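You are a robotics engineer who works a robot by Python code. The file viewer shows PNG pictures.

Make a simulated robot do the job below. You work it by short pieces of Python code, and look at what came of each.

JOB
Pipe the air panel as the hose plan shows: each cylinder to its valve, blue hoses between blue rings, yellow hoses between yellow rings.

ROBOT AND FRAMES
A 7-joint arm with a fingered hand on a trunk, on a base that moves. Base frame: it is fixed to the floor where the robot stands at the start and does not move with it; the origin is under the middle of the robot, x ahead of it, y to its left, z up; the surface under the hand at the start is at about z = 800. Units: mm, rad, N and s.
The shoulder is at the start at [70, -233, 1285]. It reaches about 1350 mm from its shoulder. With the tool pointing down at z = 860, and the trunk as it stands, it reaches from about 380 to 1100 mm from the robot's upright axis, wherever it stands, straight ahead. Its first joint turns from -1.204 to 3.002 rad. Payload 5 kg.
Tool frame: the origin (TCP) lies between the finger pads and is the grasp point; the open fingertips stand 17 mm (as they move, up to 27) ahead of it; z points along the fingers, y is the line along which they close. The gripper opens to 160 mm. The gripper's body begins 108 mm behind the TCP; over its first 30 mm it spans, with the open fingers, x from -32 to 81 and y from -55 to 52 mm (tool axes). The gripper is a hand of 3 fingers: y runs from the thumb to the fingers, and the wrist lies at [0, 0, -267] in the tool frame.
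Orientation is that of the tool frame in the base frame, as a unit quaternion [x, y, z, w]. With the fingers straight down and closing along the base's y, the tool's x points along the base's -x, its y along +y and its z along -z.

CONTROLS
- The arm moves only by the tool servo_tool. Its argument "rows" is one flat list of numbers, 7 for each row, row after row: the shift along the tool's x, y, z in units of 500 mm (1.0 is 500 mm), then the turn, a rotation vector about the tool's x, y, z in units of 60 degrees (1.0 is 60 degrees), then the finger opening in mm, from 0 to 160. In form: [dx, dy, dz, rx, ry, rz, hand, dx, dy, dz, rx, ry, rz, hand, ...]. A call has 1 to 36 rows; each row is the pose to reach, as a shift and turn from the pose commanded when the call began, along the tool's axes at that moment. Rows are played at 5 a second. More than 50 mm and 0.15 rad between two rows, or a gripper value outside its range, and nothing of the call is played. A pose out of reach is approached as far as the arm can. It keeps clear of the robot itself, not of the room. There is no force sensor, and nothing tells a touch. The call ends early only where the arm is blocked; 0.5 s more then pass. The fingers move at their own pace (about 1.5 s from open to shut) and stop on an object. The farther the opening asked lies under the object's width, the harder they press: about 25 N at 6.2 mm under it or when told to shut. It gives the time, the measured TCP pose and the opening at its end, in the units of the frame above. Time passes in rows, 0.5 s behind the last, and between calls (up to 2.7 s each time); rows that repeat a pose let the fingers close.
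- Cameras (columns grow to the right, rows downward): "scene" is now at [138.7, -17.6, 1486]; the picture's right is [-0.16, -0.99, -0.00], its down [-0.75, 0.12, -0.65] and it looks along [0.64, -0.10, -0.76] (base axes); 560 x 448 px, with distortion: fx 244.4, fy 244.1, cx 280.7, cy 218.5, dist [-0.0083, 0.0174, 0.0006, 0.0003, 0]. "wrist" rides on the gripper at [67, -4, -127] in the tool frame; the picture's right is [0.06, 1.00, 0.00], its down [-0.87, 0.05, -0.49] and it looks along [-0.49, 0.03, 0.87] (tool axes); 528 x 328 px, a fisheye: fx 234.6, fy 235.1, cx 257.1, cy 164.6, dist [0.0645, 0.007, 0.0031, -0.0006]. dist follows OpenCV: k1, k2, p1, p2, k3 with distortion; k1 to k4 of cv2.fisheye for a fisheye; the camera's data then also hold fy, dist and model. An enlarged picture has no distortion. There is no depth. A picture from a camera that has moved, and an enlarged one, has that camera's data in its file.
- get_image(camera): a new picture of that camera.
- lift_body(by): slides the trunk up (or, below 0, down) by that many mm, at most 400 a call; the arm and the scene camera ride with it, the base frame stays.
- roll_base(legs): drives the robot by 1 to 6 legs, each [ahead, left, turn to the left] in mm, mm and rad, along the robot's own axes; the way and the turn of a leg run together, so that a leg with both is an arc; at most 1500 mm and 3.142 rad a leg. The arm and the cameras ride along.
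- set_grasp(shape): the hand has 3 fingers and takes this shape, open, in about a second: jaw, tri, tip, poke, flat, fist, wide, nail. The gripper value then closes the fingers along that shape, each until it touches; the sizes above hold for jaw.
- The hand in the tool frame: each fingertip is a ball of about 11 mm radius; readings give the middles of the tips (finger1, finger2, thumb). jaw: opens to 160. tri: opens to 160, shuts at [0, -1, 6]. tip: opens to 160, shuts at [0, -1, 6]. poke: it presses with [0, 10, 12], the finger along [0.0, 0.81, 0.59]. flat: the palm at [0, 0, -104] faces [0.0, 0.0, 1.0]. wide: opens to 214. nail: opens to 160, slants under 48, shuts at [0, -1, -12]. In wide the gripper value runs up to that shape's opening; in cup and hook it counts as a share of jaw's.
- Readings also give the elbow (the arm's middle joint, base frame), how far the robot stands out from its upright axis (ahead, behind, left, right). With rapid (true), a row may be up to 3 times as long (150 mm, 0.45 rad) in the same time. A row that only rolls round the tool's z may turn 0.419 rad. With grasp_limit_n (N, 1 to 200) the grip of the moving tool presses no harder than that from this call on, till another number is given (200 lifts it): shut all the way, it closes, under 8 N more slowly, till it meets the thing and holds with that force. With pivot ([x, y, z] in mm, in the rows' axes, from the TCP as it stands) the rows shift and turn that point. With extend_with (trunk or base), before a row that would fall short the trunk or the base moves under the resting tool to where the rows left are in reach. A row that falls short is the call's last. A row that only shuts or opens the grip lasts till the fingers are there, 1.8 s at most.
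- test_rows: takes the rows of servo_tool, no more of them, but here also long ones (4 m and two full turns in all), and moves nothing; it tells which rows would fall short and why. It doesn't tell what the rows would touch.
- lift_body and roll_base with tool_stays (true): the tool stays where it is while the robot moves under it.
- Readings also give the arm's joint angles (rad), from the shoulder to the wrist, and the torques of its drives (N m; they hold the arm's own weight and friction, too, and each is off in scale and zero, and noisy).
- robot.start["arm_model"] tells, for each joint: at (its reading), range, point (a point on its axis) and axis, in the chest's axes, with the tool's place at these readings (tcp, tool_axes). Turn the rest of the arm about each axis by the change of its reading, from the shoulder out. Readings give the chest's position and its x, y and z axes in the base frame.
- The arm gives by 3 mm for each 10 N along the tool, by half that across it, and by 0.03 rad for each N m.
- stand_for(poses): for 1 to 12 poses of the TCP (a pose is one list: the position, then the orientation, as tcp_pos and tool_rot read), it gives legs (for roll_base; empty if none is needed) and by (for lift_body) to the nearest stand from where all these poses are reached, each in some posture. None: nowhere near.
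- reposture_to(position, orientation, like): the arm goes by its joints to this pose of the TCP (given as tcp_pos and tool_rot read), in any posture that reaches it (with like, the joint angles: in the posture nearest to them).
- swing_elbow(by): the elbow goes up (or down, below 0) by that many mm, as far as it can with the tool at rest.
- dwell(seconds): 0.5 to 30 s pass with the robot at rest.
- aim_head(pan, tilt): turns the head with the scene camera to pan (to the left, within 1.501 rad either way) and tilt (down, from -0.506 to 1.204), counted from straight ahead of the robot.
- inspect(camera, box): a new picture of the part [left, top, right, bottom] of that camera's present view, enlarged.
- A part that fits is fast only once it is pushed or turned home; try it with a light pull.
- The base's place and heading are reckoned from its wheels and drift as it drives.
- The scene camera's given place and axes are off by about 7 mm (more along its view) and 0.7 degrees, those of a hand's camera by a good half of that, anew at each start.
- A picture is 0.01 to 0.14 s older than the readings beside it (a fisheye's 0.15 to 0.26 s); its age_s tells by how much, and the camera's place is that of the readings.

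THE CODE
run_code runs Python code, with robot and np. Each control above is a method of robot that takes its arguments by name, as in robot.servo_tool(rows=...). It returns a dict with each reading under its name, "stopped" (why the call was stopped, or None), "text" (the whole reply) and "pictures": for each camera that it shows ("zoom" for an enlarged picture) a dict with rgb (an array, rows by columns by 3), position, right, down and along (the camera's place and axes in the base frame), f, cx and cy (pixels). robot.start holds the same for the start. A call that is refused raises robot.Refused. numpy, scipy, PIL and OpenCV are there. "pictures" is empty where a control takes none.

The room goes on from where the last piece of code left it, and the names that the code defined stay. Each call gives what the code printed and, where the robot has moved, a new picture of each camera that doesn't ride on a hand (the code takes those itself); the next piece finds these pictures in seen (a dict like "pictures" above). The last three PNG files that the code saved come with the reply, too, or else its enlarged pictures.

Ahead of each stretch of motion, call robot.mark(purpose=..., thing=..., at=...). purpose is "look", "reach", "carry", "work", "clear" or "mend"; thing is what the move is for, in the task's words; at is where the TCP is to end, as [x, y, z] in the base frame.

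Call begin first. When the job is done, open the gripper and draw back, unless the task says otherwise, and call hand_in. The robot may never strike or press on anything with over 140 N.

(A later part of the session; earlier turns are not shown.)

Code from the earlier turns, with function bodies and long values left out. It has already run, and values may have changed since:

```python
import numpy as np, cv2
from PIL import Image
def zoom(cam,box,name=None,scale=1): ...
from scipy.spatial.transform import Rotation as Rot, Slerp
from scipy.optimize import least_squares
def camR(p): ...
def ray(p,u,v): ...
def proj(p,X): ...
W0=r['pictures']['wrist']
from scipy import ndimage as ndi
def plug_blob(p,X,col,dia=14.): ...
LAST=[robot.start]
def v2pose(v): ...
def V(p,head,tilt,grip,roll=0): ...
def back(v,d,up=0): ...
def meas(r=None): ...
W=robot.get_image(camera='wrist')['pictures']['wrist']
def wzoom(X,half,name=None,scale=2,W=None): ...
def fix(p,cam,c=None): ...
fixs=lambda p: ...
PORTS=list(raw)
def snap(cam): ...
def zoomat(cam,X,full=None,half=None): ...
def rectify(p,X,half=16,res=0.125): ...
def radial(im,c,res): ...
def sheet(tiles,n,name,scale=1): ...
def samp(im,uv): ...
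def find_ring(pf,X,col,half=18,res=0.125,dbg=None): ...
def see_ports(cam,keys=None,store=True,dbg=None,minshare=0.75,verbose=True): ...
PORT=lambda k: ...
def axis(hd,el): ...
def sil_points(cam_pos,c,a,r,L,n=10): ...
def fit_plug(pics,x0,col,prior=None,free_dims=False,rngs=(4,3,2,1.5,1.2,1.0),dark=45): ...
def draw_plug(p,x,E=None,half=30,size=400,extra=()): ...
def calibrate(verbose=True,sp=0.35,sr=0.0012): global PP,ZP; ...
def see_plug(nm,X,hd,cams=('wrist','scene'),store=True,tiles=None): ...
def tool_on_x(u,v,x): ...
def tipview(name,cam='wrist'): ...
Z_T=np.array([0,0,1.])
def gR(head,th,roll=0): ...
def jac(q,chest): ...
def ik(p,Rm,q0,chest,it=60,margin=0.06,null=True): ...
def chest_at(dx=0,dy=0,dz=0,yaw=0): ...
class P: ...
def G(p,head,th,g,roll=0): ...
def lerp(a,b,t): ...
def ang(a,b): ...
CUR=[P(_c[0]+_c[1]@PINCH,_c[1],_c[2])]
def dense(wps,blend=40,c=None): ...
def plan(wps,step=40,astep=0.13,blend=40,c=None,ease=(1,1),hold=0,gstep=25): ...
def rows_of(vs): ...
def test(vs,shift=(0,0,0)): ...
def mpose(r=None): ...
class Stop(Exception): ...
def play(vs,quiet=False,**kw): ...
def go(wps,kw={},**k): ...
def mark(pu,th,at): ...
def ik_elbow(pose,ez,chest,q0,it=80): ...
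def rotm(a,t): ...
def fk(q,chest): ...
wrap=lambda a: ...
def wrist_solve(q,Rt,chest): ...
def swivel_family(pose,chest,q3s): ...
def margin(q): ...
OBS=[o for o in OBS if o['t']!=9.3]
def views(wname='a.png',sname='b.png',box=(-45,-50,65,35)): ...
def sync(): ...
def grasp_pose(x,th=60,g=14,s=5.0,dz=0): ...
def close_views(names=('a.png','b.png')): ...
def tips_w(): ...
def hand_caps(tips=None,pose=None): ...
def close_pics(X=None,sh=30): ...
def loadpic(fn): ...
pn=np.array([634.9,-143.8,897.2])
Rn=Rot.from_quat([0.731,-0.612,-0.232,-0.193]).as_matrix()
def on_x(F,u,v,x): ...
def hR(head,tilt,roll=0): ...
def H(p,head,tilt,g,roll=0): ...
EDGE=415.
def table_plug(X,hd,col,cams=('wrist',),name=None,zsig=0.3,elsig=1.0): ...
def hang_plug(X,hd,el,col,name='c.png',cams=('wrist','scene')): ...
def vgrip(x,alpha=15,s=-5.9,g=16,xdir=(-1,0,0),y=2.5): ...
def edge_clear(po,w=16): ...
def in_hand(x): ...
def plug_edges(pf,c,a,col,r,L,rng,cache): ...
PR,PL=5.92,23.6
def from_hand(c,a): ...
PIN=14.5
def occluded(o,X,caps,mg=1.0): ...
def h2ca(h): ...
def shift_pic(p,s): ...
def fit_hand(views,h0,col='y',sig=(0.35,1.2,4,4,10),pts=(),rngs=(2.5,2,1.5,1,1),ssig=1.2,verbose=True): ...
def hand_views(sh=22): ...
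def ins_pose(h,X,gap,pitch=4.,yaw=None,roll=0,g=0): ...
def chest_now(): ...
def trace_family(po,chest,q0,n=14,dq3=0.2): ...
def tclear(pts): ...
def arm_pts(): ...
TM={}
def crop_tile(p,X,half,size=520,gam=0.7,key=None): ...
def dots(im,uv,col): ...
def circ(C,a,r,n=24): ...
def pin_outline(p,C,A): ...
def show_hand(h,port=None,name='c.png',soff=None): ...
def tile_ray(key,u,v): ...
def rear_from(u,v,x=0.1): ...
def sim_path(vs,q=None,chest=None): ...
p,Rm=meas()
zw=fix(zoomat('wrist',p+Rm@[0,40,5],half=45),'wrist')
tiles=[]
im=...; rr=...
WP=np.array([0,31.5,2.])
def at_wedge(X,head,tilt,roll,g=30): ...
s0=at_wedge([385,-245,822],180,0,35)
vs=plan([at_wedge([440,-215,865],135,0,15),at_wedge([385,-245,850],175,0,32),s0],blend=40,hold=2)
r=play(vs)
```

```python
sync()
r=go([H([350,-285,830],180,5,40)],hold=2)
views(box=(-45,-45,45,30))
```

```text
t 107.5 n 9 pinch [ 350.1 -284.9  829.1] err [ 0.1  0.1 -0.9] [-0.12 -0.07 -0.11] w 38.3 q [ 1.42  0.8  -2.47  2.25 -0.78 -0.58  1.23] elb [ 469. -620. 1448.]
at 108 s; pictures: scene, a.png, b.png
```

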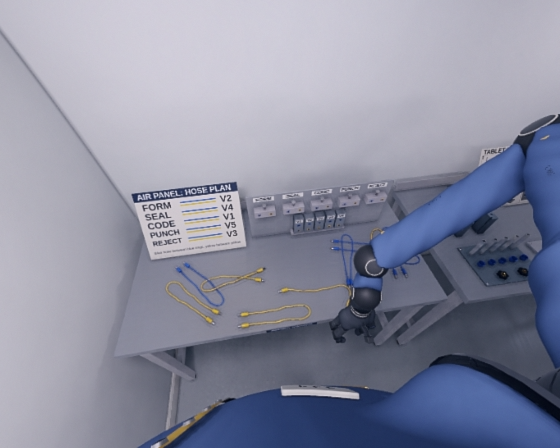

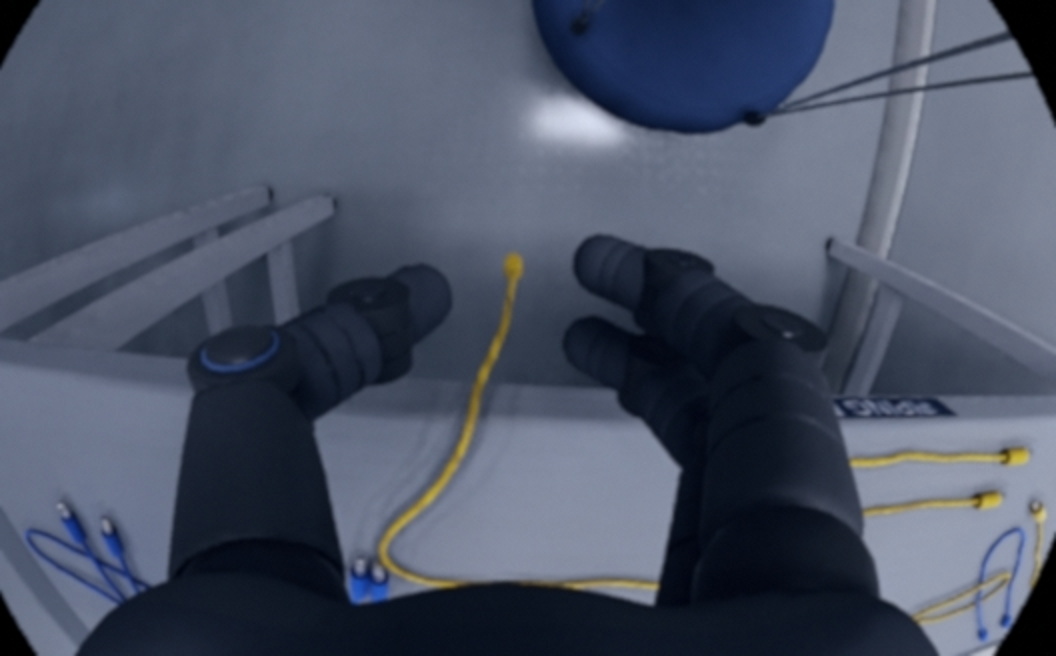

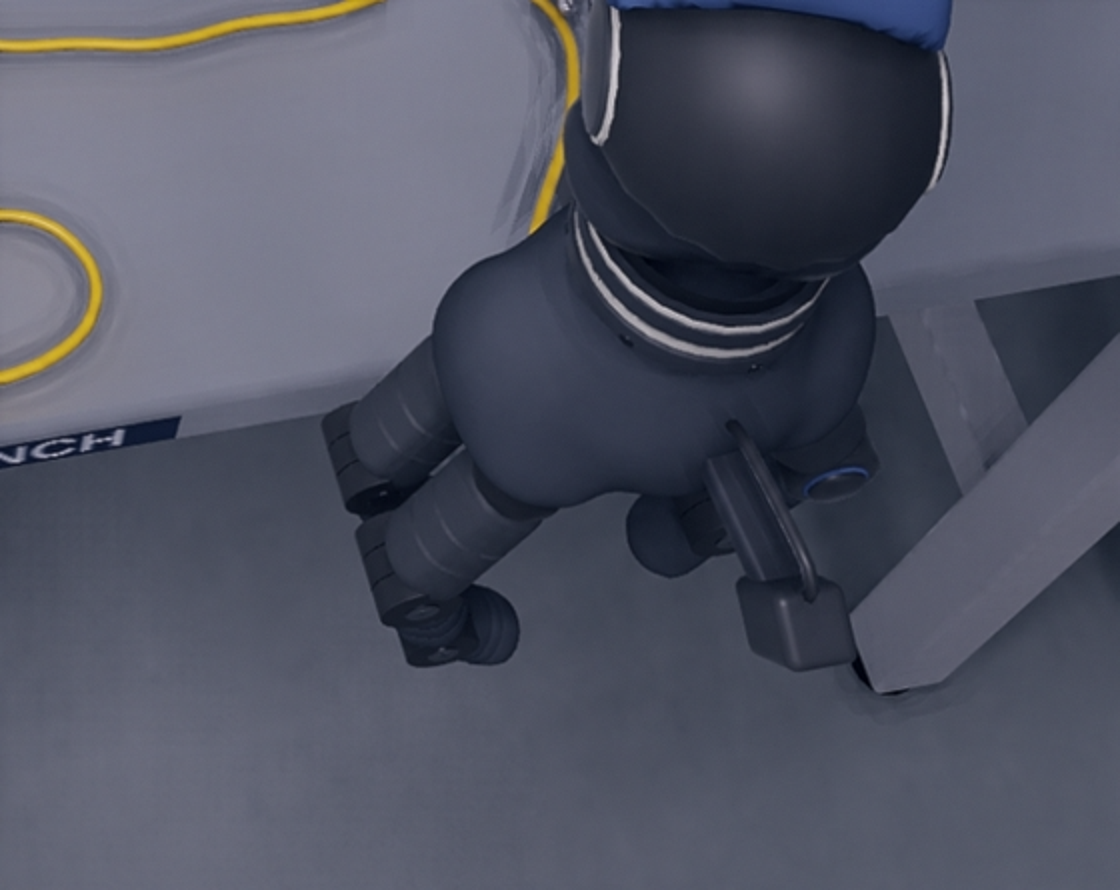

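```python
def hang_wrist(u,v,col,hd=175,name='c.png',els=(-50,-70,-88)):
    Wf=snap('wrist'); z=fix(zoom('wrist',[u-30,v-30,u+30,v+30]),'wrist'); z['caps']=hand_caps()
    o,d=ray(fix(Wf,'wrist'),u,v); best=None
    for dist in(170,220,280):
        X=o+d*dist; b=plug_blob(z,X,col,11.8)
        if b is None: continue
        wpx=2*ndi.distance_transform_edt(b[1]).max(); o1,d1=ray(z,*b[0]); X1=o1+d1*(z['f']*11.8/wpx)/(d1@camR(z)[:,2])
        for e0 in els:
            x,inf=fit_plug([z],[*X1,hd,e0],col); sc=inf['rms']-0.03*sum(inf['n'])
            if best is None or sc<best[0]: best=(sc,x,inf)
    _,x,inf=best; print('plug',x,axis(*x[3:5]),inf['n'],round(inf['rms'],2),'sd',inf['sd'])
    if name: sheet([draw_plug(z,x,inf['E'][0],size=450)],1,name)
    return x,z
x,zh=hang_wrist(257,133,'y')
PH2=np.radians(29.5)
E2=np.array([np.sin(PH2),np.cos(PH2),0]); N2=np.array([np.cos(PH2),-np.sin(PH2),0]); PC=np.array([7.4,-0.6,5.6])
def plug_frame_in_tool(beta):
    b=np.radians(beta); a=Z_T*np.cos(b)+N2*np.sin(b); up=N2*np.cos(b)-Z_T*np.sin(b); return np.c_[a,np.cross(up,a),up]   # axis, left, up
def pinch_pose(x,beta,spin,s=-2.5,g=16):
    """spin: turn about the plug axis; 0 = hose side (lower finger) faces the bench"""
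    a=axis(*x[3:5]); e=np.array([-1.,0,0]); e=e-a*(e@a); e/=np.linalg.norm(e); up=Rot.from_rotvec(a*np.radians(spin)).apply(e)
    Rm=np.c_[a,np.cross(up,a),up]@plug_frame_in_tool(beta).T
    return P(x[:3]+a*s-Rm@PC,Rm,g)
def body_caps(po):
    C=[([0,-22,-135],[0,20,-135],34),([0,0,-150],[0,0,-230],32),([-40,0,-130],[-40,0,-160],11),([35,-3,-135],[72,-3,-130],14)]
    return [(po.tcp+po.R@np.array(a,float),po.tcp+po.R@np.array(b,float),r) for a,b,r in C]
def all_caps(po,w=None):
    w=po.g if w is None else w
    return hand_caps([[15,10.4+w/2,6.2],[-15,10.4+w/2,6.2],[0,-12-w/2,5.3]],(po.tcp,po.R))+body_caps(po)
def edge_clear(po,w=None):
    best=1e9
    for a,b,r in all_caps(po,w):
        q=a+(b-a)*np.linspace(0,1,7)[:,None]
        best=min(best,(np.hypot(np.maximum(0,EDGE-q[:,0]),np.maximum(0,np.maximum(q[:,2]-802.5,765-q[:,2])))-r).min())
    return best
for beta in(25,35,45):
    print(beta,[(sp,round(edge_clear(pinch_pose(x,beta,sp)))) for sp in(-45,-30,-15,0,15,30,45)])
```

```text
plug [ 380.68 -282.57  681.6   186.39  -91.63] [ 0.03  0.   -1.  ] [53] 0.63 sd [0.28 0.02 0.9  4.16 0.26]
25 [(-45, 29), (-30, 20), (-15, 10), (0, 1), (15, -5), (30, -6), (45, -9)]
35 [(-45, 38), (-30, 31), (-15, 21), (0, 12), (15, 3), (30, -4), (45, -8)]
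45 [(-45, 41), (-30, 36), (-15, 32), (0, 25), (15, 16), (30, 7), (45, 0)]
at 108 s; pictures: c.png
```

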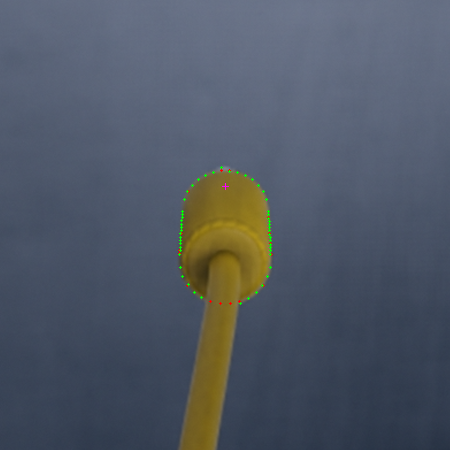

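```python
gp=pinch_pose(x,35,-15,s=-5,g=17)
sync()
vs=plan([gp.mv([-30,0,75],g=44),gp.mv([0,0,35],g=34),gp],step=25,blend=25,hold=2,gstep=8); print(len(vs),test(vs),[round(edge_clear(v)) for v in vs])
for q_,pts in sim_path(vs)[::4]: print(q_,pts[3].round(),pts[4].round(),pts[5].round(),round(tclear(pts)))
X=PORT('V2y')
def ins_pose2(F,tip,X,gap,roll=0,g=0):
    """F: plug frame in the tool (axis,left,up); tip: pin tip in the tool"""
    Rm=Rot.from_euler('x',roll,degrees=True).as_matrix()@F.T
    return P(np.array(X)-[gap,0,0]-Rm@tip,Rm,g)
F0=plug_frame_in_tool(35); tip0=PC+F0[:,0]*(5+PL/2+PIN)
pi_=ins_pose2(F0,tip0,X,10)
def around(gp,head,z):  # same grip, plug level and pointing to head
    Rm=Rot.from_euler('z',head,degrees=True).as_matrix(); return Rm
wp=[gp.mv([-5,0,150]),P([440,-260,900],Rot.from_euler('z',125,degrees=True).as_matrix()@Rot.from_euler('y',45,degrees=True).as_matrix()@F0.T,0),P([580,-235,900],Rot.from_euler('z',60,degrees=True).as_matrix()@Rot.from_euler('y',15,degrees=True).as_matrix()@F0.T,0),pi_.mv([-40,0,10]),pi_]
vs2=plan(wp,c=gp,blend=60); print(len(vs2),test(vs+vs2))
for q_,pts in sim_path(vs+vs2)[len(vs)::4]: print(q_,pts[3].round(),pts[4].round(),round(tclear(pts)))
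```

```text
14 every row is in reach [41, 38, 35, 33, 31, 31, 26, 14, 5, 16, 21, 21, 21, 21]
[ 1.4   0.83 -2.47  2.24 -0.72 -0.62  1.18] [ 456. -634. 1441.] [ 415. -311. 1166.] [ 362. -289. 1092.] 244
[ 1.05  1.05 -2.47  2.24  0.35 -0.93  0.29] [ 314. -712. 1362.] [ 242. -400. 1081.] [ 252. -318. 1035.] 234
[ 0.83  0.93 -2.47  2.03  0.92 -0.8   0.03] [ 313. -671. 1275.] [ 181. -400.  974.] [ 228. -325.  940.] 182
[ 0.81  0.89 -2.47  1.96  0.9  -0.79  0.09] [ 319. -657. 1258.] [ 185. -400.  946.] [ 229. -325.  909.] 164
35 every row is in reach
[ 0.82  0.91 -2.47  1.99  0.91 -0.8   0.06] [ 316. -664. 1267.] [ 184. -400.  961.] 173
[ 0.99  1.08 -2.47  2.32  0.79 -0.96  0.08] [ 292. -720. 1354.] [ 198. -391. 1099.] 271
[ 1.39  0.94 -2.46  2.35 -0.46 -0.98  1.72] [ 409. -675. 1444.] [ 371. -335. 1191.] 284
[ 1.57  0.85 -2.46  2.28 -0.72 -0.53  2.41] [ 460. -641. 1505.] [ 461. -310. 1236.] 303
[ 1.62  0.93 -2.45  2.17 -0.6  -0.22  2.69] [ 428. -670. 1523.] [ 506. -361. 1241.] 304
[ 1.56  1.04 -2.42  2.1  -0.33 -0.15  2.92] [ 375. -708. 1503.] [ 498. -423. 1212.] 281
[ 0.6   1.19 -1.29  2.05 -0.43 -0.25  3.03] [ 216. -742. 1340.] [ 469. -449. 1162.] 249
[ 0.18  1.03 -0.91  2.03 -0.14 -0.57  3.04] [ 151. -700. 1230.] [ 426. -406. 1091.] 205
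[ 0.38  0.88 -1.26  1.91  0.5  -0.86  3.03] [ 225. -644. 1181.] [ 430. -311. 1012.] 154
at 108 s; pictures: scene
```

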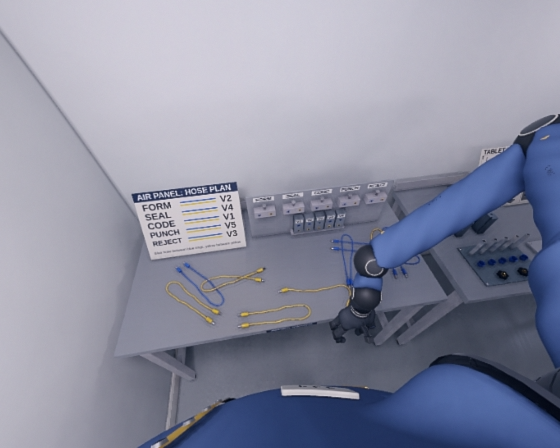

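```python
vs=plan([gp.mv([-38,0,80],g=44),gp.mv([-9,0,35],g=36),gp],step=25,blend=25,hold=3,gstep=8); print([round(edge_clear(v)) for v in vs])
mark('reach','yellow hose plug',gp)
r=play(vs); print(r['fingertips'])
def hand_plug(x0,col,name='c.png',half=48):
    z=fix(zoomat('wrist',x0[:3],half=half),'wrist'); z['caps']=hand_caps()
    x,inf=fit_plug([z],x0,col); p,Rm=meas(); c=Rm.T@(x[:3]-p); a=Rm.T@axis(*x[3:5])
    beta=np.degrees(np.arctan2(a@N2,a[2])); F=plug_frame_in_tool(beta); d=F.T@(c-PC)
    print('beta %.1f skew %.1f'%(beta,np.degrees(np.arcsin(a@F[:,1]))),'centre from pinch (ahead,left,up)',d,'n',inf['n'],'rms %.2f'%inf['rms'],'sd',inf['sd'])
    if name: 
        q=dict(z); q['rgb']=(255*(z['rgb']/255.)**0.7).astype(np.uint8); sheet([draw_plug(q,x,inf['E'][0],size=640,half=32)],1,name)
    return x,c,a,z
x1,c1,a1,z1=hand_plug(x,'y')
```

```text
[42, 40, 38, 37, 37, 38, 31, 20, 12, 19, 22, 21, 21, 21, 21]
t 111.1 n 15 pinch [ 383.2 -285.4  695.8] err [-0.13 -0.37  0.67] [-0.2   0.27  0.36] w 16.1 q [ 0.61  1.   -2.16  1.98  0.77 -0.74 -0.03] elb [ 242. -688. 1251.] 
[[14.9, 19.2, 5.5], [-15.5, 18.8, 7.0], [0.0, -20.2, 4.8]]
beta 32.6 skew 0.4 centre from pinch (ahead,left,up) [ 8.64 -0.22  0.2 ] n [54] rms 0.99 sd [0.41 0.03 0.27 2.21 0.77]
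at 111 s; pictures: scene, c.png
```

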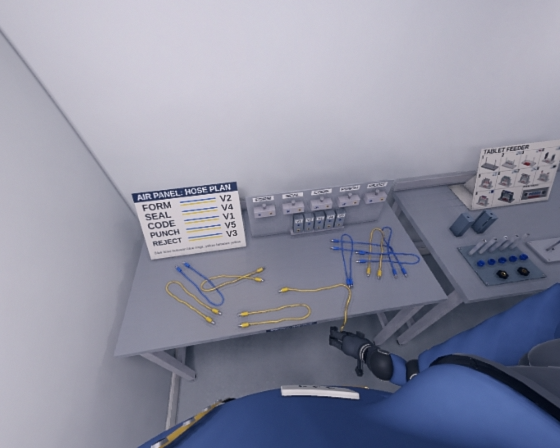

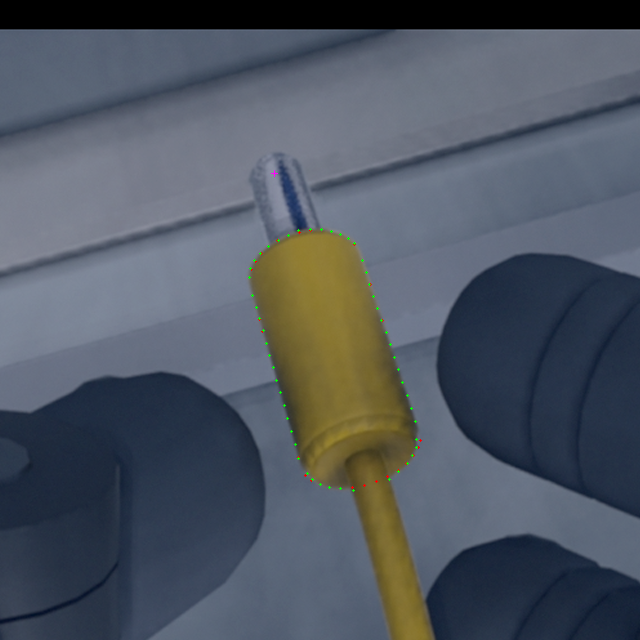

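```python
p,Rm=meas(); want=PC+a1*5.0
c=CUR[0].mv(Rm@(c1-want))
r=play([c.mv(g=13),c.mv(g=9),c.mv(g=0),c.mv(g=0),c.mv(g=0),c.mv(g=0)],grasp_limit_n=18); print(r['fingertips'])
x1,c1,a1,z1=hand_plug(from_hand(want,a1),'y')
```

```text
t 113.4 n 6 pinch [ 382.4 -285.5  691. ] err [-0.9  -0.71 -0.48] [-0.2   0.27  0.36] w 4.5 q [ 0.6   0.99 -2.15  1.97  0.77 -0.74 -0.02] elb [ 243. -684. 1249.] 
[[14.9, 13.9, 6.5], [-15.6, 2.7, 3.0], [-0.4, -10.1, 2.9]]
beta 34.8 skew 11.0 centre from pinch (ahead,left,up) [ 3.74 -2.3  -4.44] n [30] rms 1.24 sd [0.97 0.09 0.58 9.09 0.43]
at 114 s; pictures: scene, c.png
```

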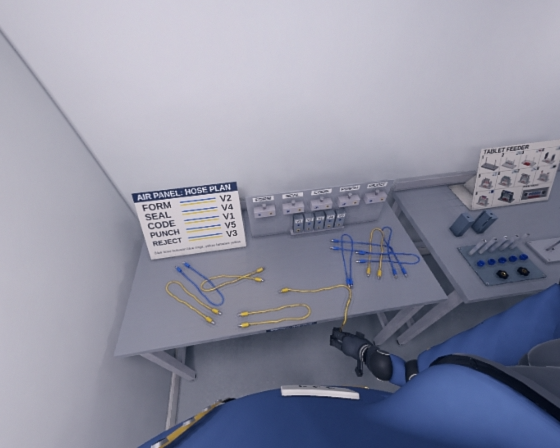

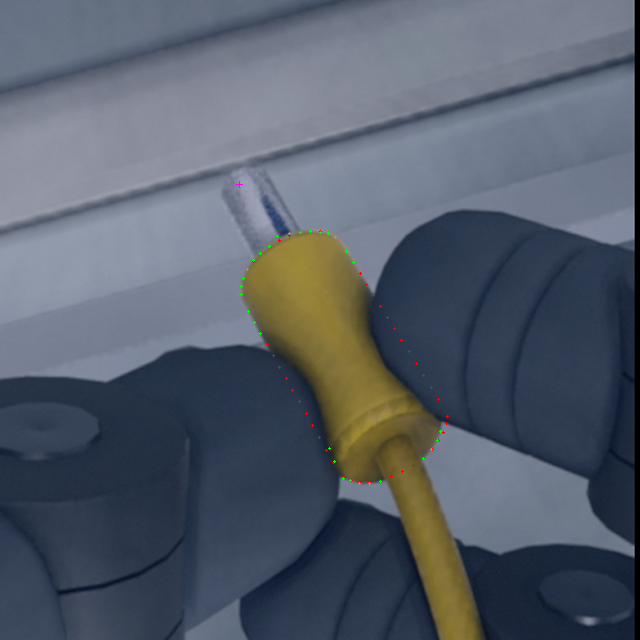

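```python
def frame_of(a):
    left=E2*-1; left=left-a*(left@a); left/=np.linalg.norm(left); return np.c_[a,left,np.cross(a,left)]
def aim(F,X,head,dip,roll=0,g=0,ref=np.zeros(3)):
    Rm=Rot.from_euler('ZYX',[head,dip,roll],degrees=True).as_matrix()@F.T
    return P(np.array(X,float)-Rm@ref,Rm,g)
F1=frame_of(a1); zA_=z1; hA=(c1,a1)
sync()
pi_=aim(F1,PORT('V2y')-[12,0,0],0,0,20,ref=c1+a1*(PL/2+PIN))
for ro in(-20,0,20,40):
    po=aim(F1,PORT('V2y'),0,0,ro,ref=c1+a1*(PL/2+PIN)); print(ro,po.R[:,2],po.R[:,1],[(k,round(s[6],2),round(margin(s),2)) for k,(s,p) in trace_family(po,chest_now(),[0.38,0.88,-1.26,1.91,0.5,-0.86,3.0]).items() if int(round(k*10))%4==0])
mid=aim(F1,[480,-240,890],100,25,0)
vs=plan([CUR[0].mv([-10,0,150]),mid],blend=70,hold=2); vs2=plan([aim(F1,[620,-235,890],50,10,10),pi_.mv([-40,0,10]),pi_],c=mid,blend=60)
print(len(vs),[round(edge_clear(v,4)) for v in vs],test(vs+vs2))
```

```text
-20 [ 0.81 -0.34 -0.48] [-0.44 -0.89 -0.11] [(-2.0, np.float64(2.66), np.float64(0.18)), (-1.6, np.float64(2.38), np.float64(0.17)), (-1.2, np.float64(2.17), np.float64(0.27)), (-0.8, np.float64(1.95), np.float64(0.43)), (-0.4, np.float64(1.7), np.float64(0.51)), (0.0, np.float64(1.4), np.float64(0.14)), (0.4, np.float64(1.11), np.float64(-0.19))]
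0 [ 0.81 -0.16 -0.57] [-0.44 -0.8  -0.4 ] [(-2.4, np.float64(4.2), np.float64(-1.2)), (-2.0, np.float64(3.59), np.float64(-0.59)), (-1.6, np.float64(3.22), np.float64(-0.22)), (-1.2, np.float64(2.92), np.float64(0.08)), (-0.8, np.float64(2.62), np.float64(0.38)), (-0.4, np.float64(2.28), np.float64(0.67)), (0.0, np.float64(1.88), np.float64(0.27)), (0.4, np.float64(1.53), np.float64(-0.1))]
20 [ 0.81  0.05 -0.59] [-0.44 -0.61 -0.65] [(-2.4, np.float64(4.25), np.float64(-1.24)), (-2.0, np.float64(3.98), np.float64(-0.98)), (-1.6, np.float64(3.77), np.float64(-0.77)), (-1.2, np.float64(3.56), np.float64(-0.56)), (-0.8, np.float64(3.33), np.float64(-0.33)), (-0.4, np.float64(3.02), np.float64(-0.02)), (0.0, np.float64(2.61), np.float64(0.39)), (0.4, np.float64(2.19), np.float64(0.06))]
40 [ 0.81  0.25 -0.54] [-0.44 -0.35 -0.82] [(-2.4, np.float64(4.41), np.float64(-1.41)), (-2.0, np.float64(4.24), np.float64(-1.24)), (-1.6, np.float64(4.09), np.float64(-1.09)), (-1.2, np.float64(3.95), np.float64(-0.95)), (-0.8, np.float64(3.78), np.float64(-0.78)), (-0.4, np.float64(3.55), np.float64(-0.55)), (0.0, np.float64(3.24), np.float64(-0.24)), (0.4, np.float64(2.9), np.float64(0.1))]
23 [23, 8, 10, 18, 35, 35, 35, 34, 35, 37, 39, 43, 46, 50, 53, 55, 57, 58, 60, 61, 62, 62, 62] every row is in reach
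at 116 s; pictures: scene
```

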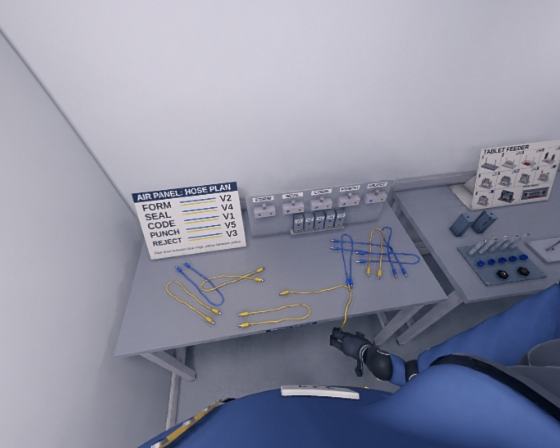

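```python
pi_=aim(F1,PORT('V2y')-[12,0,0],0,0,-20,ref=c1+a1*(PL/2+PIN))
mid=aim(F1,[480,-240,890],100,25,-15)
vs=plan([CUR[0].mv([-22,0,60]),CUR[0].mv([-15,0,150]),mid],blend=[30,70],hold=2); vs2=plan([aim(F1,[620,-235,890],50,10,-20),pi_.mv([-40,0,10]),pi_],c=mid,blend=60)
print(len(vs),[round(edge_clear(v,4)) for v in vs],test(vs+vs2))
mark('carry','yellow hose plug to V2 yellow',pi_)
r=play(vs); print(r['fingertips'])
x1,c1,a1,z1=hand_plug(from_hand(c1,a1),'y')
zs=fix(zoomat('scene',x1[:3],half=22),'scene'); im,T=crop_tile(zs,x1[:3],40,size=640); A=axis(*x1[3:5]); dots(im,T(sil_points(zs['position'],x1[:3],A,PR,PL)),(255,0,0)); dots(im,T(pin_outline(zs,x1[:3],A)),(255,0,0)); Image.fromarray(im).save('b.png')
```

```text
22 [26, 21, 24, 25, 38, 38, 36, 35, 35, 37, 39, 43, 46, 50, 54, 58, 60, 61, 62, 63, 63, 63] would fall short: row 34 (row 34: joint 3, 5 at its end (1 is at the shoulder); short by 2.0 mm and 0.244 rad; another posture of the arm reaches the last pose; with extend_with the robot looks for a place from which the rows are in reach)
t 121.9 n 22 pinch [ 478.7 -240.7  891.7] err [-1.3 -0.7  1.7] [ 0.15 -0.21  0.02] w 4.2 q [ 0.98  1.26 -1.84  2.17 -0.35 -0.21  2.38] elb [ 236. -758. 1413.] 
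[[14.9, 13.9, 6.5], [-15.6, 2.7, 3.0], [-0.5, -9.0, 3.3]]
beta 33.8 skew 12.0 centre from pinch (ahead,left,up) [ 3.74 -5.24 -1.42] n [31] rms 2.57 sd [0.16 0.28 1.31 0.52 1.77]
at 123 s; pictures: scene, c.png, b.png
```

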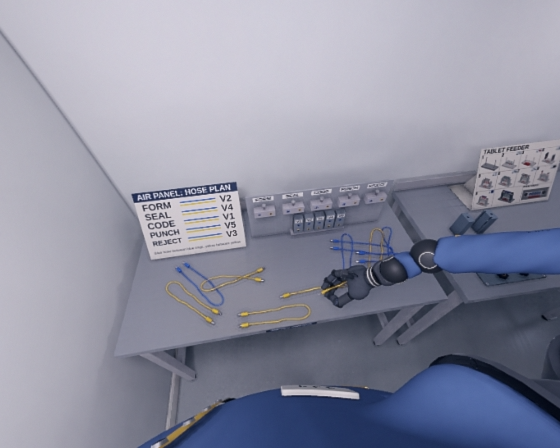

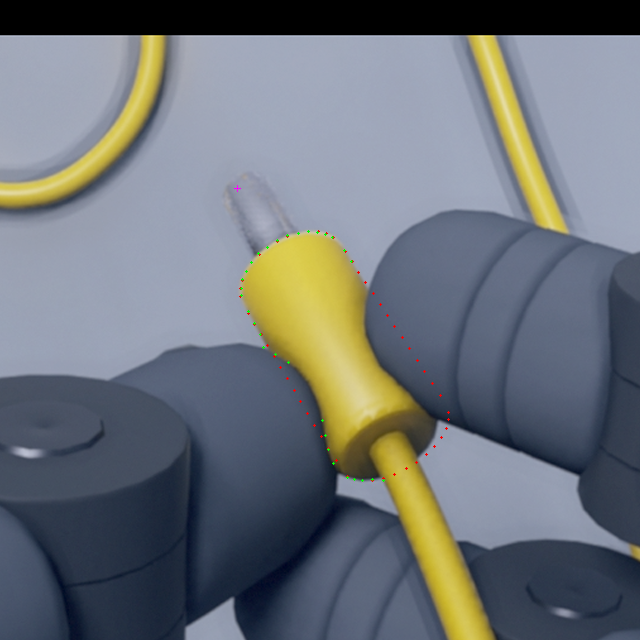

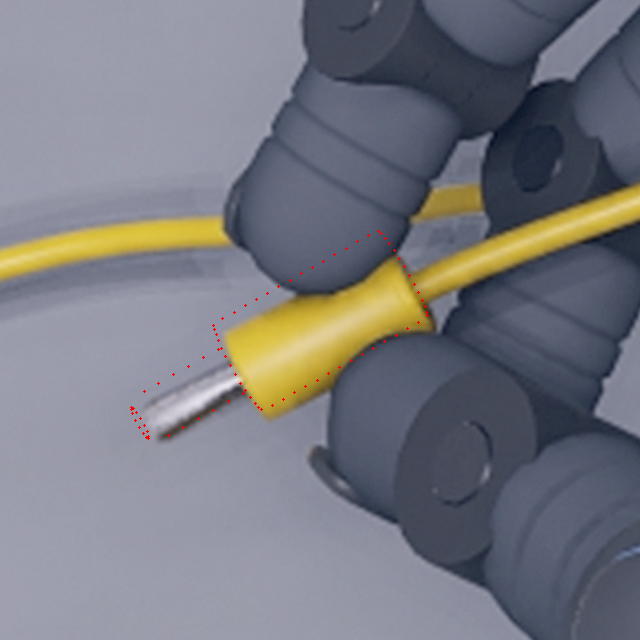

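```python
def ca_of(h):
    F=plug_frame_in_tool(h[3]); s=np.radians(h[4]); return PC+F@h[:3], F[:,0]*np.cos(s)+F[:,1]*np.sin(s)
def h_of(c,a):
    beta=np.degrees(np.arctan2(a@N2,a[2])); F=plug_frame_in_tool(beta); return np.r_[F.T@(c-PC),beta,np.degrees(np.arcsin(a@F[:,1]))]
def fit_hand(views,h0,col='y',sig=(4,3,3,8,8),pts=(),rngs=(3,2,1.5,1,1),ssig=0.8,verbose=True,size=420):
    h=np.r_[h0,np.zeros(2*len(views))]; caches=[{} for _ in views]; hp=np.array(h0,float)
    def parts(h):
        c,a=ca_of(h); return [(shift_pic(v[0],h[5+2*i:7+2*i]),v[1]+v[2]@c,v[2]@a) for i,v in enumerate(views)]
    for rg in rngs:
        E=[plug_edges(p,C,A,col,PR,PL,rg,ca) for (p,C,A),ca in zip(parts(h),caches)]
        def f(h):
            r=[(h[:5]-hp)/sig]; pa=parts(h)
            for i,((p,C,A),(q,N,ok,s)) in enumerate(zip(pa,E)):
                r.append((((proj(p,sil_points(p['position'],C,A,PR,PL))-q)*N).sum(1)/(0.3*s))[ok])
                r.append(h[5+2*i:7+2*i]/(ssig if views[i][3] else 0.1))
            for i,d,u,v in pts:
                p,C,A=pa[i]; r.append((proj(p,C+A*d)-[u,v])/(0.15*E[i][3]))
            return np.concatenate(r)
        so=least_squares(f,h,loss='cauchy',f_scale=1.5); h=so.x
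    cov=np.linalg.inv(so.jac.T@so.jac); c,a=ca_of(h)
    if verbose: print('h',h,'sd',np.sqrt(np.diag(cov))[:5],'n',[int(e[2].sum()) for e in E],'rms %.2f'%np.sqrt(np.mean(so.fun**2)),'tip',c+a*(PL/2+PIN))
    tiles=[]
    for i,((p,C,A),e) in enumerate(zip(parts(h),E)):
        im,T=crop_tile(p,C+A*7,27,size=size,key=i); dots(im,T(sil_points(p['position'],C,A,PR,PL)),(255,0,0)); dots(im,T(pin_outline(p,C,A)),(255,0,255))
        M=TM[i][1]; dots(im,np.c_[e[0],np.ones(len(e[0]))][e[2]]@M.T,(0,255,0)); tiles.append(im)
    return h[:5],tiles
def hand_views(h,cams=('wrist','scene')):
    p,Rm=meas(); c,a=ca_of(h); X=p+Rm@(c+a*6); out=[]
    for cam in cams:
        z=fix(zoomat(cam,X,half=44 if cam=='wrist' else 22),cam); z['caps']=hand_caps(); out.append((z,p,Rm,cam=='scene'))
    return out
h0=h_of(*hA); V1=hand_views(h0)
h,tiles=fit_hand(V1,h0,size=560); sheet(tiles,2,'c.png')
for v in V1: fit_hand([v],h)
```

```text
h [ 3.24 -5.26 -0.72 32.06 12.25 -0.01  0.01 -0.66 -1.55] sd [0.84 0.31 1.17 1.73 0.59] n [31, 30] rms 0.92 tip [20.08 -8.15 30.5 ]
Traceback (most recent call last):
  File "code72", line 34, in <module>
    h,tiles=fit_hand(V1,h0,size=560); sheet(tiles,2,'c.png')
            ~~~~~~~~^^^^^^^^^^^^^^^^
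  File "code72", line 26, in fit_hand
    M=TM[i][1]; dots(im,np.c_[e[0],np.ones(len(e[0]))][e[2]]@M.T,(0,255,0)); tiles.append(im)
      ~~^^^
KeyError: 0
at 123 s; pictures: 628_zoom.png, 630_zoom.png
```

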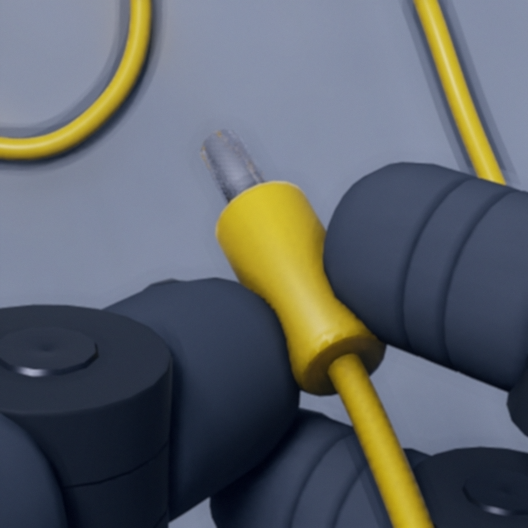

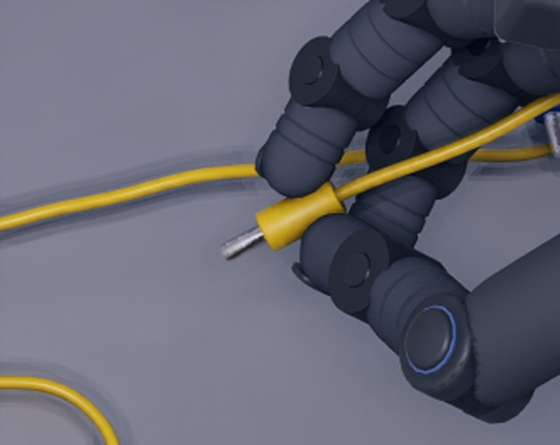

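```python
_l=[(W0,np.array(robot.start['tcp_pos']),Rot.from_quat(robot.start['tool_rot']).as_matrix()),(W,pn,Rn)]
for o in OBS:
    if o['cam']=='w' and 'tcp' in o and o['k'] in('FORMb','V1b'): print(o['t'],o['pos']-o['tcp'])
for pic,p_,R_ in _l: print(R_.T@(pic['position']-p_),Rot.from_matrix(R_.T@camR(pic)).as_rotvec(degrees=True))
Wn=snap('wrist'); p_,R_=meas(); print(R_.T@(Wn['position']-p_),Rot.from_matrix(R_.T@camR(Wn)).as_rotvec(degrees=True))
print(open('now.json').read()[:600])
```

```text
9.8 [  27.1 -124.1   67.3]
67.3 [-121.9   12.1   76.5]
[  65.26   -4.04 -128.68] [-23.68 -22.33  84.37]
[  65.08   -4.66 -128.09] [-23.45 -22.14  84.46]
[  67.88   -2.36 -127.51] [-23.61 -22.25  84.35]
{"scene": "pics/626_scene"}
at 123 s; pictures: none, as the robot has not moved
```

```python
print(Rn.T@np.array([27.1,-124.1,67.3]))
T_CT=np.array([66.6,-4.1,-127.5]); R_CT=Rot.from_rotvec([-23.58,-22.24,84.39],degrees=True).as_matrix()
print(R_CT.T)
def pose_of(pic):
    Rm=camR(pic)@R_CT.T; return np.array(pic['position'])-Rm@T_CT,Rm
_mc={}
def meas(r=None):
    return pose_of(snap('wrist'))
def mpose(r=None):
    p,Rm=meas(); return P(p,Rm,LAST[0]['gripper_width'])
print(meas()[0],LAST[0]['tcp_pos'],CUR[0].p)
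def crop_tile(p,X,half,size=520,gam=0.7,key=None):
    s=p['f']/((X-p['position'])@camR(p)[:,2]); ctr=proj(p,X); k=size/(2*half*s)
    M=np.array([[k,0,size/2-k*ctr[0]],[0,k,size/2-k*ctr[1]]])
    im=cv2.warpAffine((255*(p['rgb']/255.)**gam).astype(np.uint8),M,(size,size),flags=cv2.INTER_CUBIC)
    if key is not None: TM[key]=(p,M)
    return im,(lambda Y: (np.c_[np.atleast_2d(proj(p,Y)),np.ones(len(np.atleast_2d(Y)))]@M.T))
V1=hand_views(h0)
h,tiles=fit_hand(V1,h0,size=560); sheet(tiles,2,'c.png')
for v in V1: fit_hand([v],h)
```

```text
[  65.08   -4.66 -128.09]
[[ 0.06  1.    0.  ]
 [-0.87  0.05 -0.49]
 [-0.49  0.03  0.87]]
[ 480.69 -240.36  892.5 ] [478.7, -240.7, 891.7] [ 480. -240.  890.]
h [ 4.22 -2.57 -1.97 31.73 10.65 -0.01  0.01 -1.4  -0.9 ] sd [0.74 0.28 1.07 1.52 0.8 ] n [28, 29] rms 0.35 tip [18.58 -9.56 32.21]
h [ 3.98 -2.67 -1.66 31.62 10.78 -0.    0.  ] sd [1.18 0.4  1.91 3.35 1.07] n [27] rms 0.11 tip [18.67 -9.56 31.86]
h [ 3.24 -1.31 -2.39 31.53  9.29 -0.07 -0.07] sd [0.99 0.78 2.78 1.81 1.42] n [31] rms 0.76 tip [17.47 -9.67 31.73]
at 123 s; pictures: c.png
```

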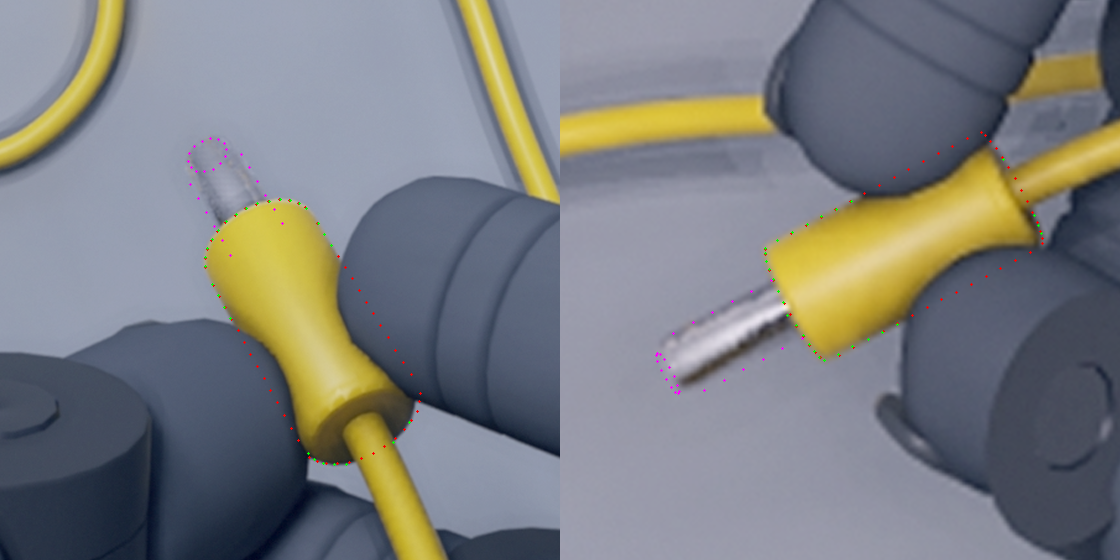

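```python
PIN=14.2
def port_pose(h,k,gap,roll,off=(0,0,0)):
    c,a=ca_of(h); return aim(frame_of(a),PORT(k)-[gap,0,0]+np.array(off),0,0,roll,ref=c+a*(PL/2+PIN))
sync()
F1=frame_of(ca_of(h)[1])
for ro in(-20,-12,-28):
    pi_=port_pose(h,'V2y',12,ro)
    vs2=plan([aim(F1,[620,-235,890],50,10,ro),pi_.mv([-40,0,10]),pi_],blend=60,hold=2)
    print(ro,len(vs2),test(vs2+[pi_.mv([27,0,0])]))
    print([ (q_.round(2)[[2,4,6]].tolist(),round(tclear(pts))) for q_,pts in sim_path(vs2)[::4]])
```

```text
-20 19 every row is in reach
[([-1.83, -0.31, 2.4], 251), ([-1.8, 0.1, 2.56], 218), ([-1.75, 0.55, 2.62], 181), ([-1.66, 1.15, 2.38], 116), ([-1.55, 1.34, 2.31], 66)]
-12 19 every row is in reach
[([-1.83, -0.31, 2.41], 251), ([-1.79, 0.02, 2.66], 223), ([-1.7, 0.37, 2.84], 193), ([-1.74, 0.97, 2.69], 136), ([-1.7, 1.18, 2.66], 86)]
-28 19 every row is in reach
[([-1.84, -0.3, 2.4], 251), ([-1.81, 0.19, 2.45], 213), ([-1.75, 0.72, 2.39], 167), ([-1.58, 1.29, 2.1], 98), ([-1.32, 1.38, 2.0], 52)]
at 123 s; pictures: scene
```

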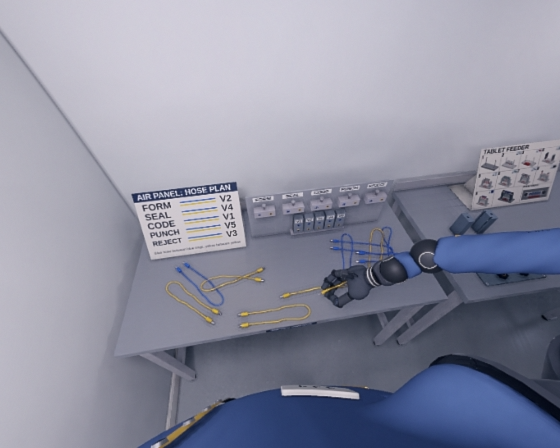

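```python
ro=-14; pi_=port_pose(h,'V2y',10,ro)
r=go([aim(F1,[620,-235,890],50,10,ro),pi_.mv([-40,0,10]),pi_],blend=60,hold=3); print(tclear(arm_pts()))
def align(h,k,views=(),name='c.png',use_scene=False,col=None):
    Vn=hand_views(h,('wrist','scene') if use_scene else ('wrist',))
    h2,tiles=fit_hand(Vn+list(views),h,col=col or k[-1],sig=(2,2,1.5,3,3))
    p,Rm=meas(); c,a=ca_of(h2); C=p+Rm@c; A=Rm@a; tip=C+A*(PL/2+PIN)
    o=see_ports('wrist',keys=[k],store=False,minshare=0.4)
    X=PORT(k)
    if k in o: X=o[k]['h'][0]
    zw=fix(zoomat('wrist',(tip+X)/2-[8,0,0],half=44),'wrist'); im,T=crop_tile(zw,(tip+X)/2-[8,0,0],27,size=520,key='a')
    dots(im,T(sil_points(zw['position'],C,A,PR,PL)),(255,0,0)); dots(im,T(pin_outline(zw,C,A)),(255,0,255)); dots(im,T(circ(X,np.array([1.,0,0]),3.5,20)),(0,255,0))
    zs=fix(zoomat('scene',X,half=22),'scene'); im2,T=crop_tile(zs,X-[12,0,0],30,size=520,key='s')
    dots(im2,T(sil_points(zs['position'],C,A,PR,PL)),(255,0,0)); dots(im2,T(pin_outline(zs,C,A)),(255,0,255)); dots(im2,T(circ(PORT(k),np.array([1.,0,0]),7.35,20)),(0,255,0))
    sheet([im,im2],2,name); print('tip - hole',tip-X,'axis',A)
    return h2,tip-X
h2,e=align(h,'V2y',V1)
```

```text
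t 127.3 n 20 pinch [ 758.48 -243.39  845.78] err [-0.09 -1.24 -0.17] [ 0.02 -0.19  0.1 ] w 3.9 q [ 0.54  0.65 -1.53  1.72  1.21 -1.04  2.49] elb [ 311. -544. 1133.] 
78.86831018573207
h [ 4.15 -2.71 -1.72 31.57 10.64 -0.04  0.1   0.03 -0.07 -1.43 -1.07] sd [0.51 0.2  0.74 1.13 0.55] n [30, 29, 31] rms 0.46 tip [18.63 -9.36 31.8 ]
w V2y d [0.   1.48 1.94] r 3.44 share 1.00 rms 0.05 ('ring', array([0.  , 1.54, 2.3 ]), np.float64(7.38), 1.0) dist 181
tip - hole [-9.23 -1.67 -1.77] axis [ 1.   -0.01 -0.  ]
at 131 s; pictures: scene, c.png
```

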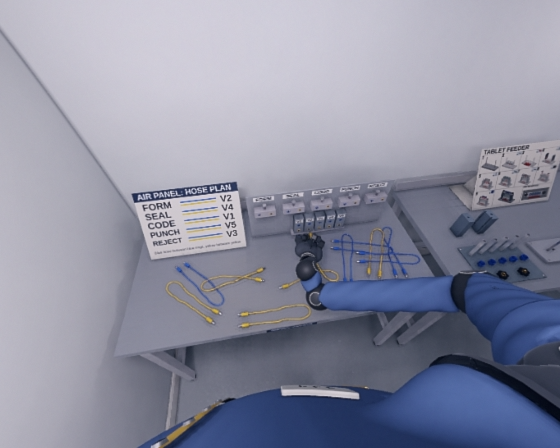

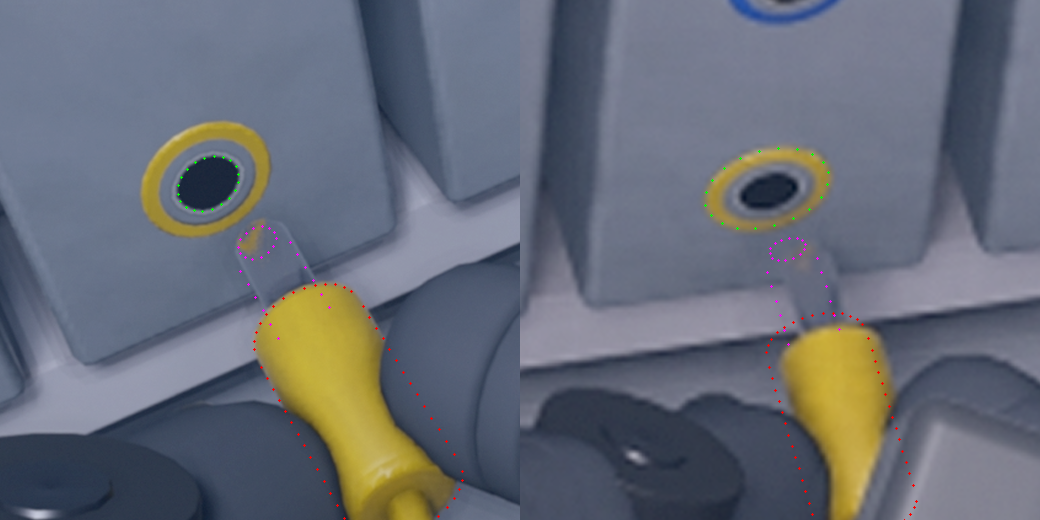

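```python
def locate(k=None,n=9,verbose=True):
    """true pose of the hand from the rings the wrist camera sees"""
    p,Rm=meas(); F=snap('wrist'); Ff=fix(F,'wrist')
    keys=sorted(PORTS,key=lambda q:np.linalg.norm(PORT(q)-p)); keys=[q for q in keys if q not in PLUGGED][:n]
    o=see_ports('wrist',keys=keys,store=False,minshare=0.6,verbose=False); cp=Ff['position']
    if not o: print('no rings'); return p,Rm,{}
    D={q:(v['h'][0]-cp)/np.linalg.norm(v['h'][0]-cp) for q,v in o.items()}
    RR={q:v['o'][1]/np.linalg.norm(v['h'][0]-cp) for q,v in o.items() if v['o'] and v['o'][2]>0.7}
    def f(x):
        r=[x[:3]/1.3,x[3:]/0.003]; Rx=Rot.from_rotvec(x[3:]).as_matrix()
        for q,d in D.items():
            v=PORT(q)-cp-x[:3]; nv=np.linalg.norm(v); r.append((v/nv-Rx@d)*nv/(0.06 if q==k else 0.13))
            if q in RR: r.append([(RR[q]*nv-7.35)/0.05])
        return np.concatenate(r)
    s=least_squares(f,np.zeros(6),loss='soft_l1',f_scale=2,x_scale=[1,1,1,.003,.003,.003]); Rx=Rot.from_rotvec(s.x[3:]).as_matrix()
    p2=cp+s.x[:3]+Rx@(p-cp)
    if verbose: print('rings',list(o),'hand shift',p2-p,'turn',np.degrees(s.x[3:]),'rms %.2f'%np.sqrt(np.mean(s.fun**2)))
    return p2,Rx@Rm,o
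PLUGGED=set()
p2,R2,o=locate('V2y'); c,a=ca_of(h2); print(p2+R2@(c+a*(PL/2+PIN))-PORT('V2y'),R2@a)
```

```text
rings ['V2y', 'V1y', 'V2b', 'V3y', 'V1b', 'V3b', 'V4y', 'V4b'] hand shift [-0.36 -1.38 -1.63] turn [-0.06  0.01 -0.07] rms 0.50
[-9.6  -1.61 -1.46] [ 1.   -0.01 -0.  ]
at 135 s; pictures: 674_zoom.png, 676_zoom.png, 678_zoom.png
```

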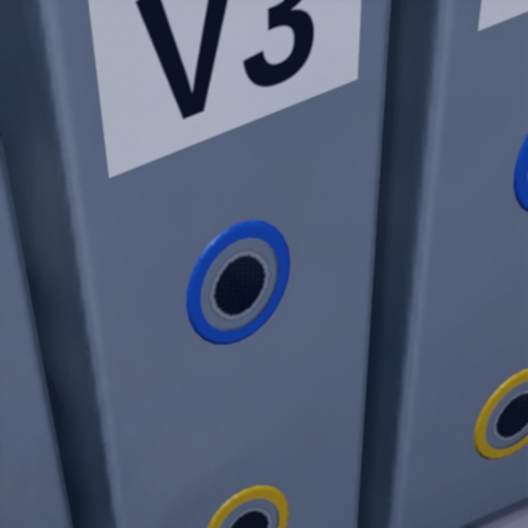

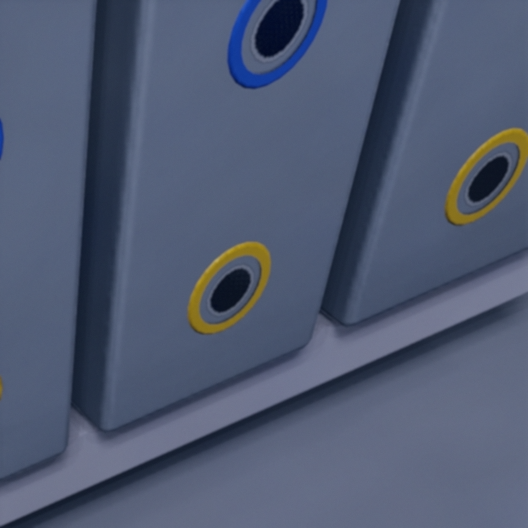

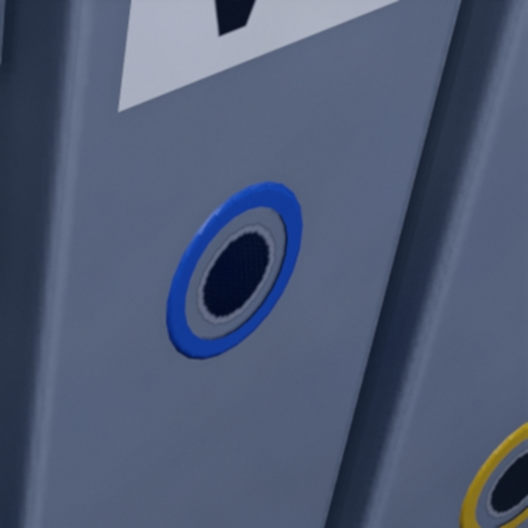

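```python
c=CUR[0].mv([0,1.9,1.5])
mark('work','yellow hose plug into V2 yellow',c.mv([24,0,0]))
r=play([c.mv([d,0,0]) for d in(2,6,9.5,12.5,15.5,15.5,15.5)]); print(r['fingertips'],r['joint torques'])
def align(h,k,views=(),name='c.png',col=None,sig=(2,2,1.5,3,3)):
    Vn=hand_views(h,('wrist',))
    h2,tiles=fit_hand(Vn+list(views),h,col=col or k[-1],sig=sig)
    p0,R0=meas(); c,a=ca_of(h2); p,Rm,o=locate(k)
    X=PORT(k); tip=p+Rm@(c+a*(PL/2+PIN)); A=Rm@a
    C0=p0+R0@c; A0=R0@a; X0=p0+R0@Rm.T@(X-p); ctr=(C0+A0*20+X0)/2-A0*8
    zw=fix(zoomat('wrist',ctr,half=44),'wrist'); im,T=crop_tile(zw,ctr,27,size=480,key='a')
    dots(im,T(sil_points(zw['position'],C0,A0,PR,PL)),(255,0,0)); dots(im,T(pin_outline(zw,C0,A0)),(255,0,255)); dots(im,T(circ(X0,np.array([1.,0,0]),7.35,20)),(0,255,0))
    zs=fix(zoomat('scene',X,half=22),'scene'); im2,T=crop_tile(zs,X-[12,0,0],36,size=480,key='s'); C=p+Rm@c
    dots(im2,T(sil_points(zs['position'],C,A,PR,PL)),(255,0,0)); dots(im2,T(pin_outline(zs,C,A)),(255,0,255)); dots(im2,T(circ(X,np.array([1.,0,0]),7.35,20)),(0,255,0))
    sheet([im,im2],2,name); print('tip - hole',tip-X,'axis',A)
    return h2,tip-X,A
h3,e,A=align(h2,'V2y')
```

```text
t 136.7 n 7 pinch [ 769.83 -242.42  845.92] err [-4.24 -2.16 -1.53] [ 0.16 -0.03 -0.4 ] w 3.9 q [ 0.55  0.65 -1.52  1.71  1.19 -1.06  2.51] elb [ 317. -541. 1135.] 
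[[14.9, 13.9, 6.5], [-15.6, 2.7, 3.0], [0.3, -9.0, 2.3]] [30.36, 5.37, 17.87, 7.68, 1.1, 2.5, -0.11]
h [ 3.34 -3.02 -1.5  33.74 11.15 -0.   -0.  ] sd [0.67 0.26 1.13 2.19 0.75] n [29] rms 0.28 tip [19.27 -9.62 30.43]
rings ['V1y', 'V2b', 'V3y', 'V1b', 'V3b', 'V4y', 'V4b'] hand shift [ 0.34  0.15 -0.09] turn [-0.04 -0.04 -0.  ] rms 0.50
tip - hole [0.63 0.01 1.26] axis [1.   0.01 0.03]
at 140 s; pictures: scene, c.png
```

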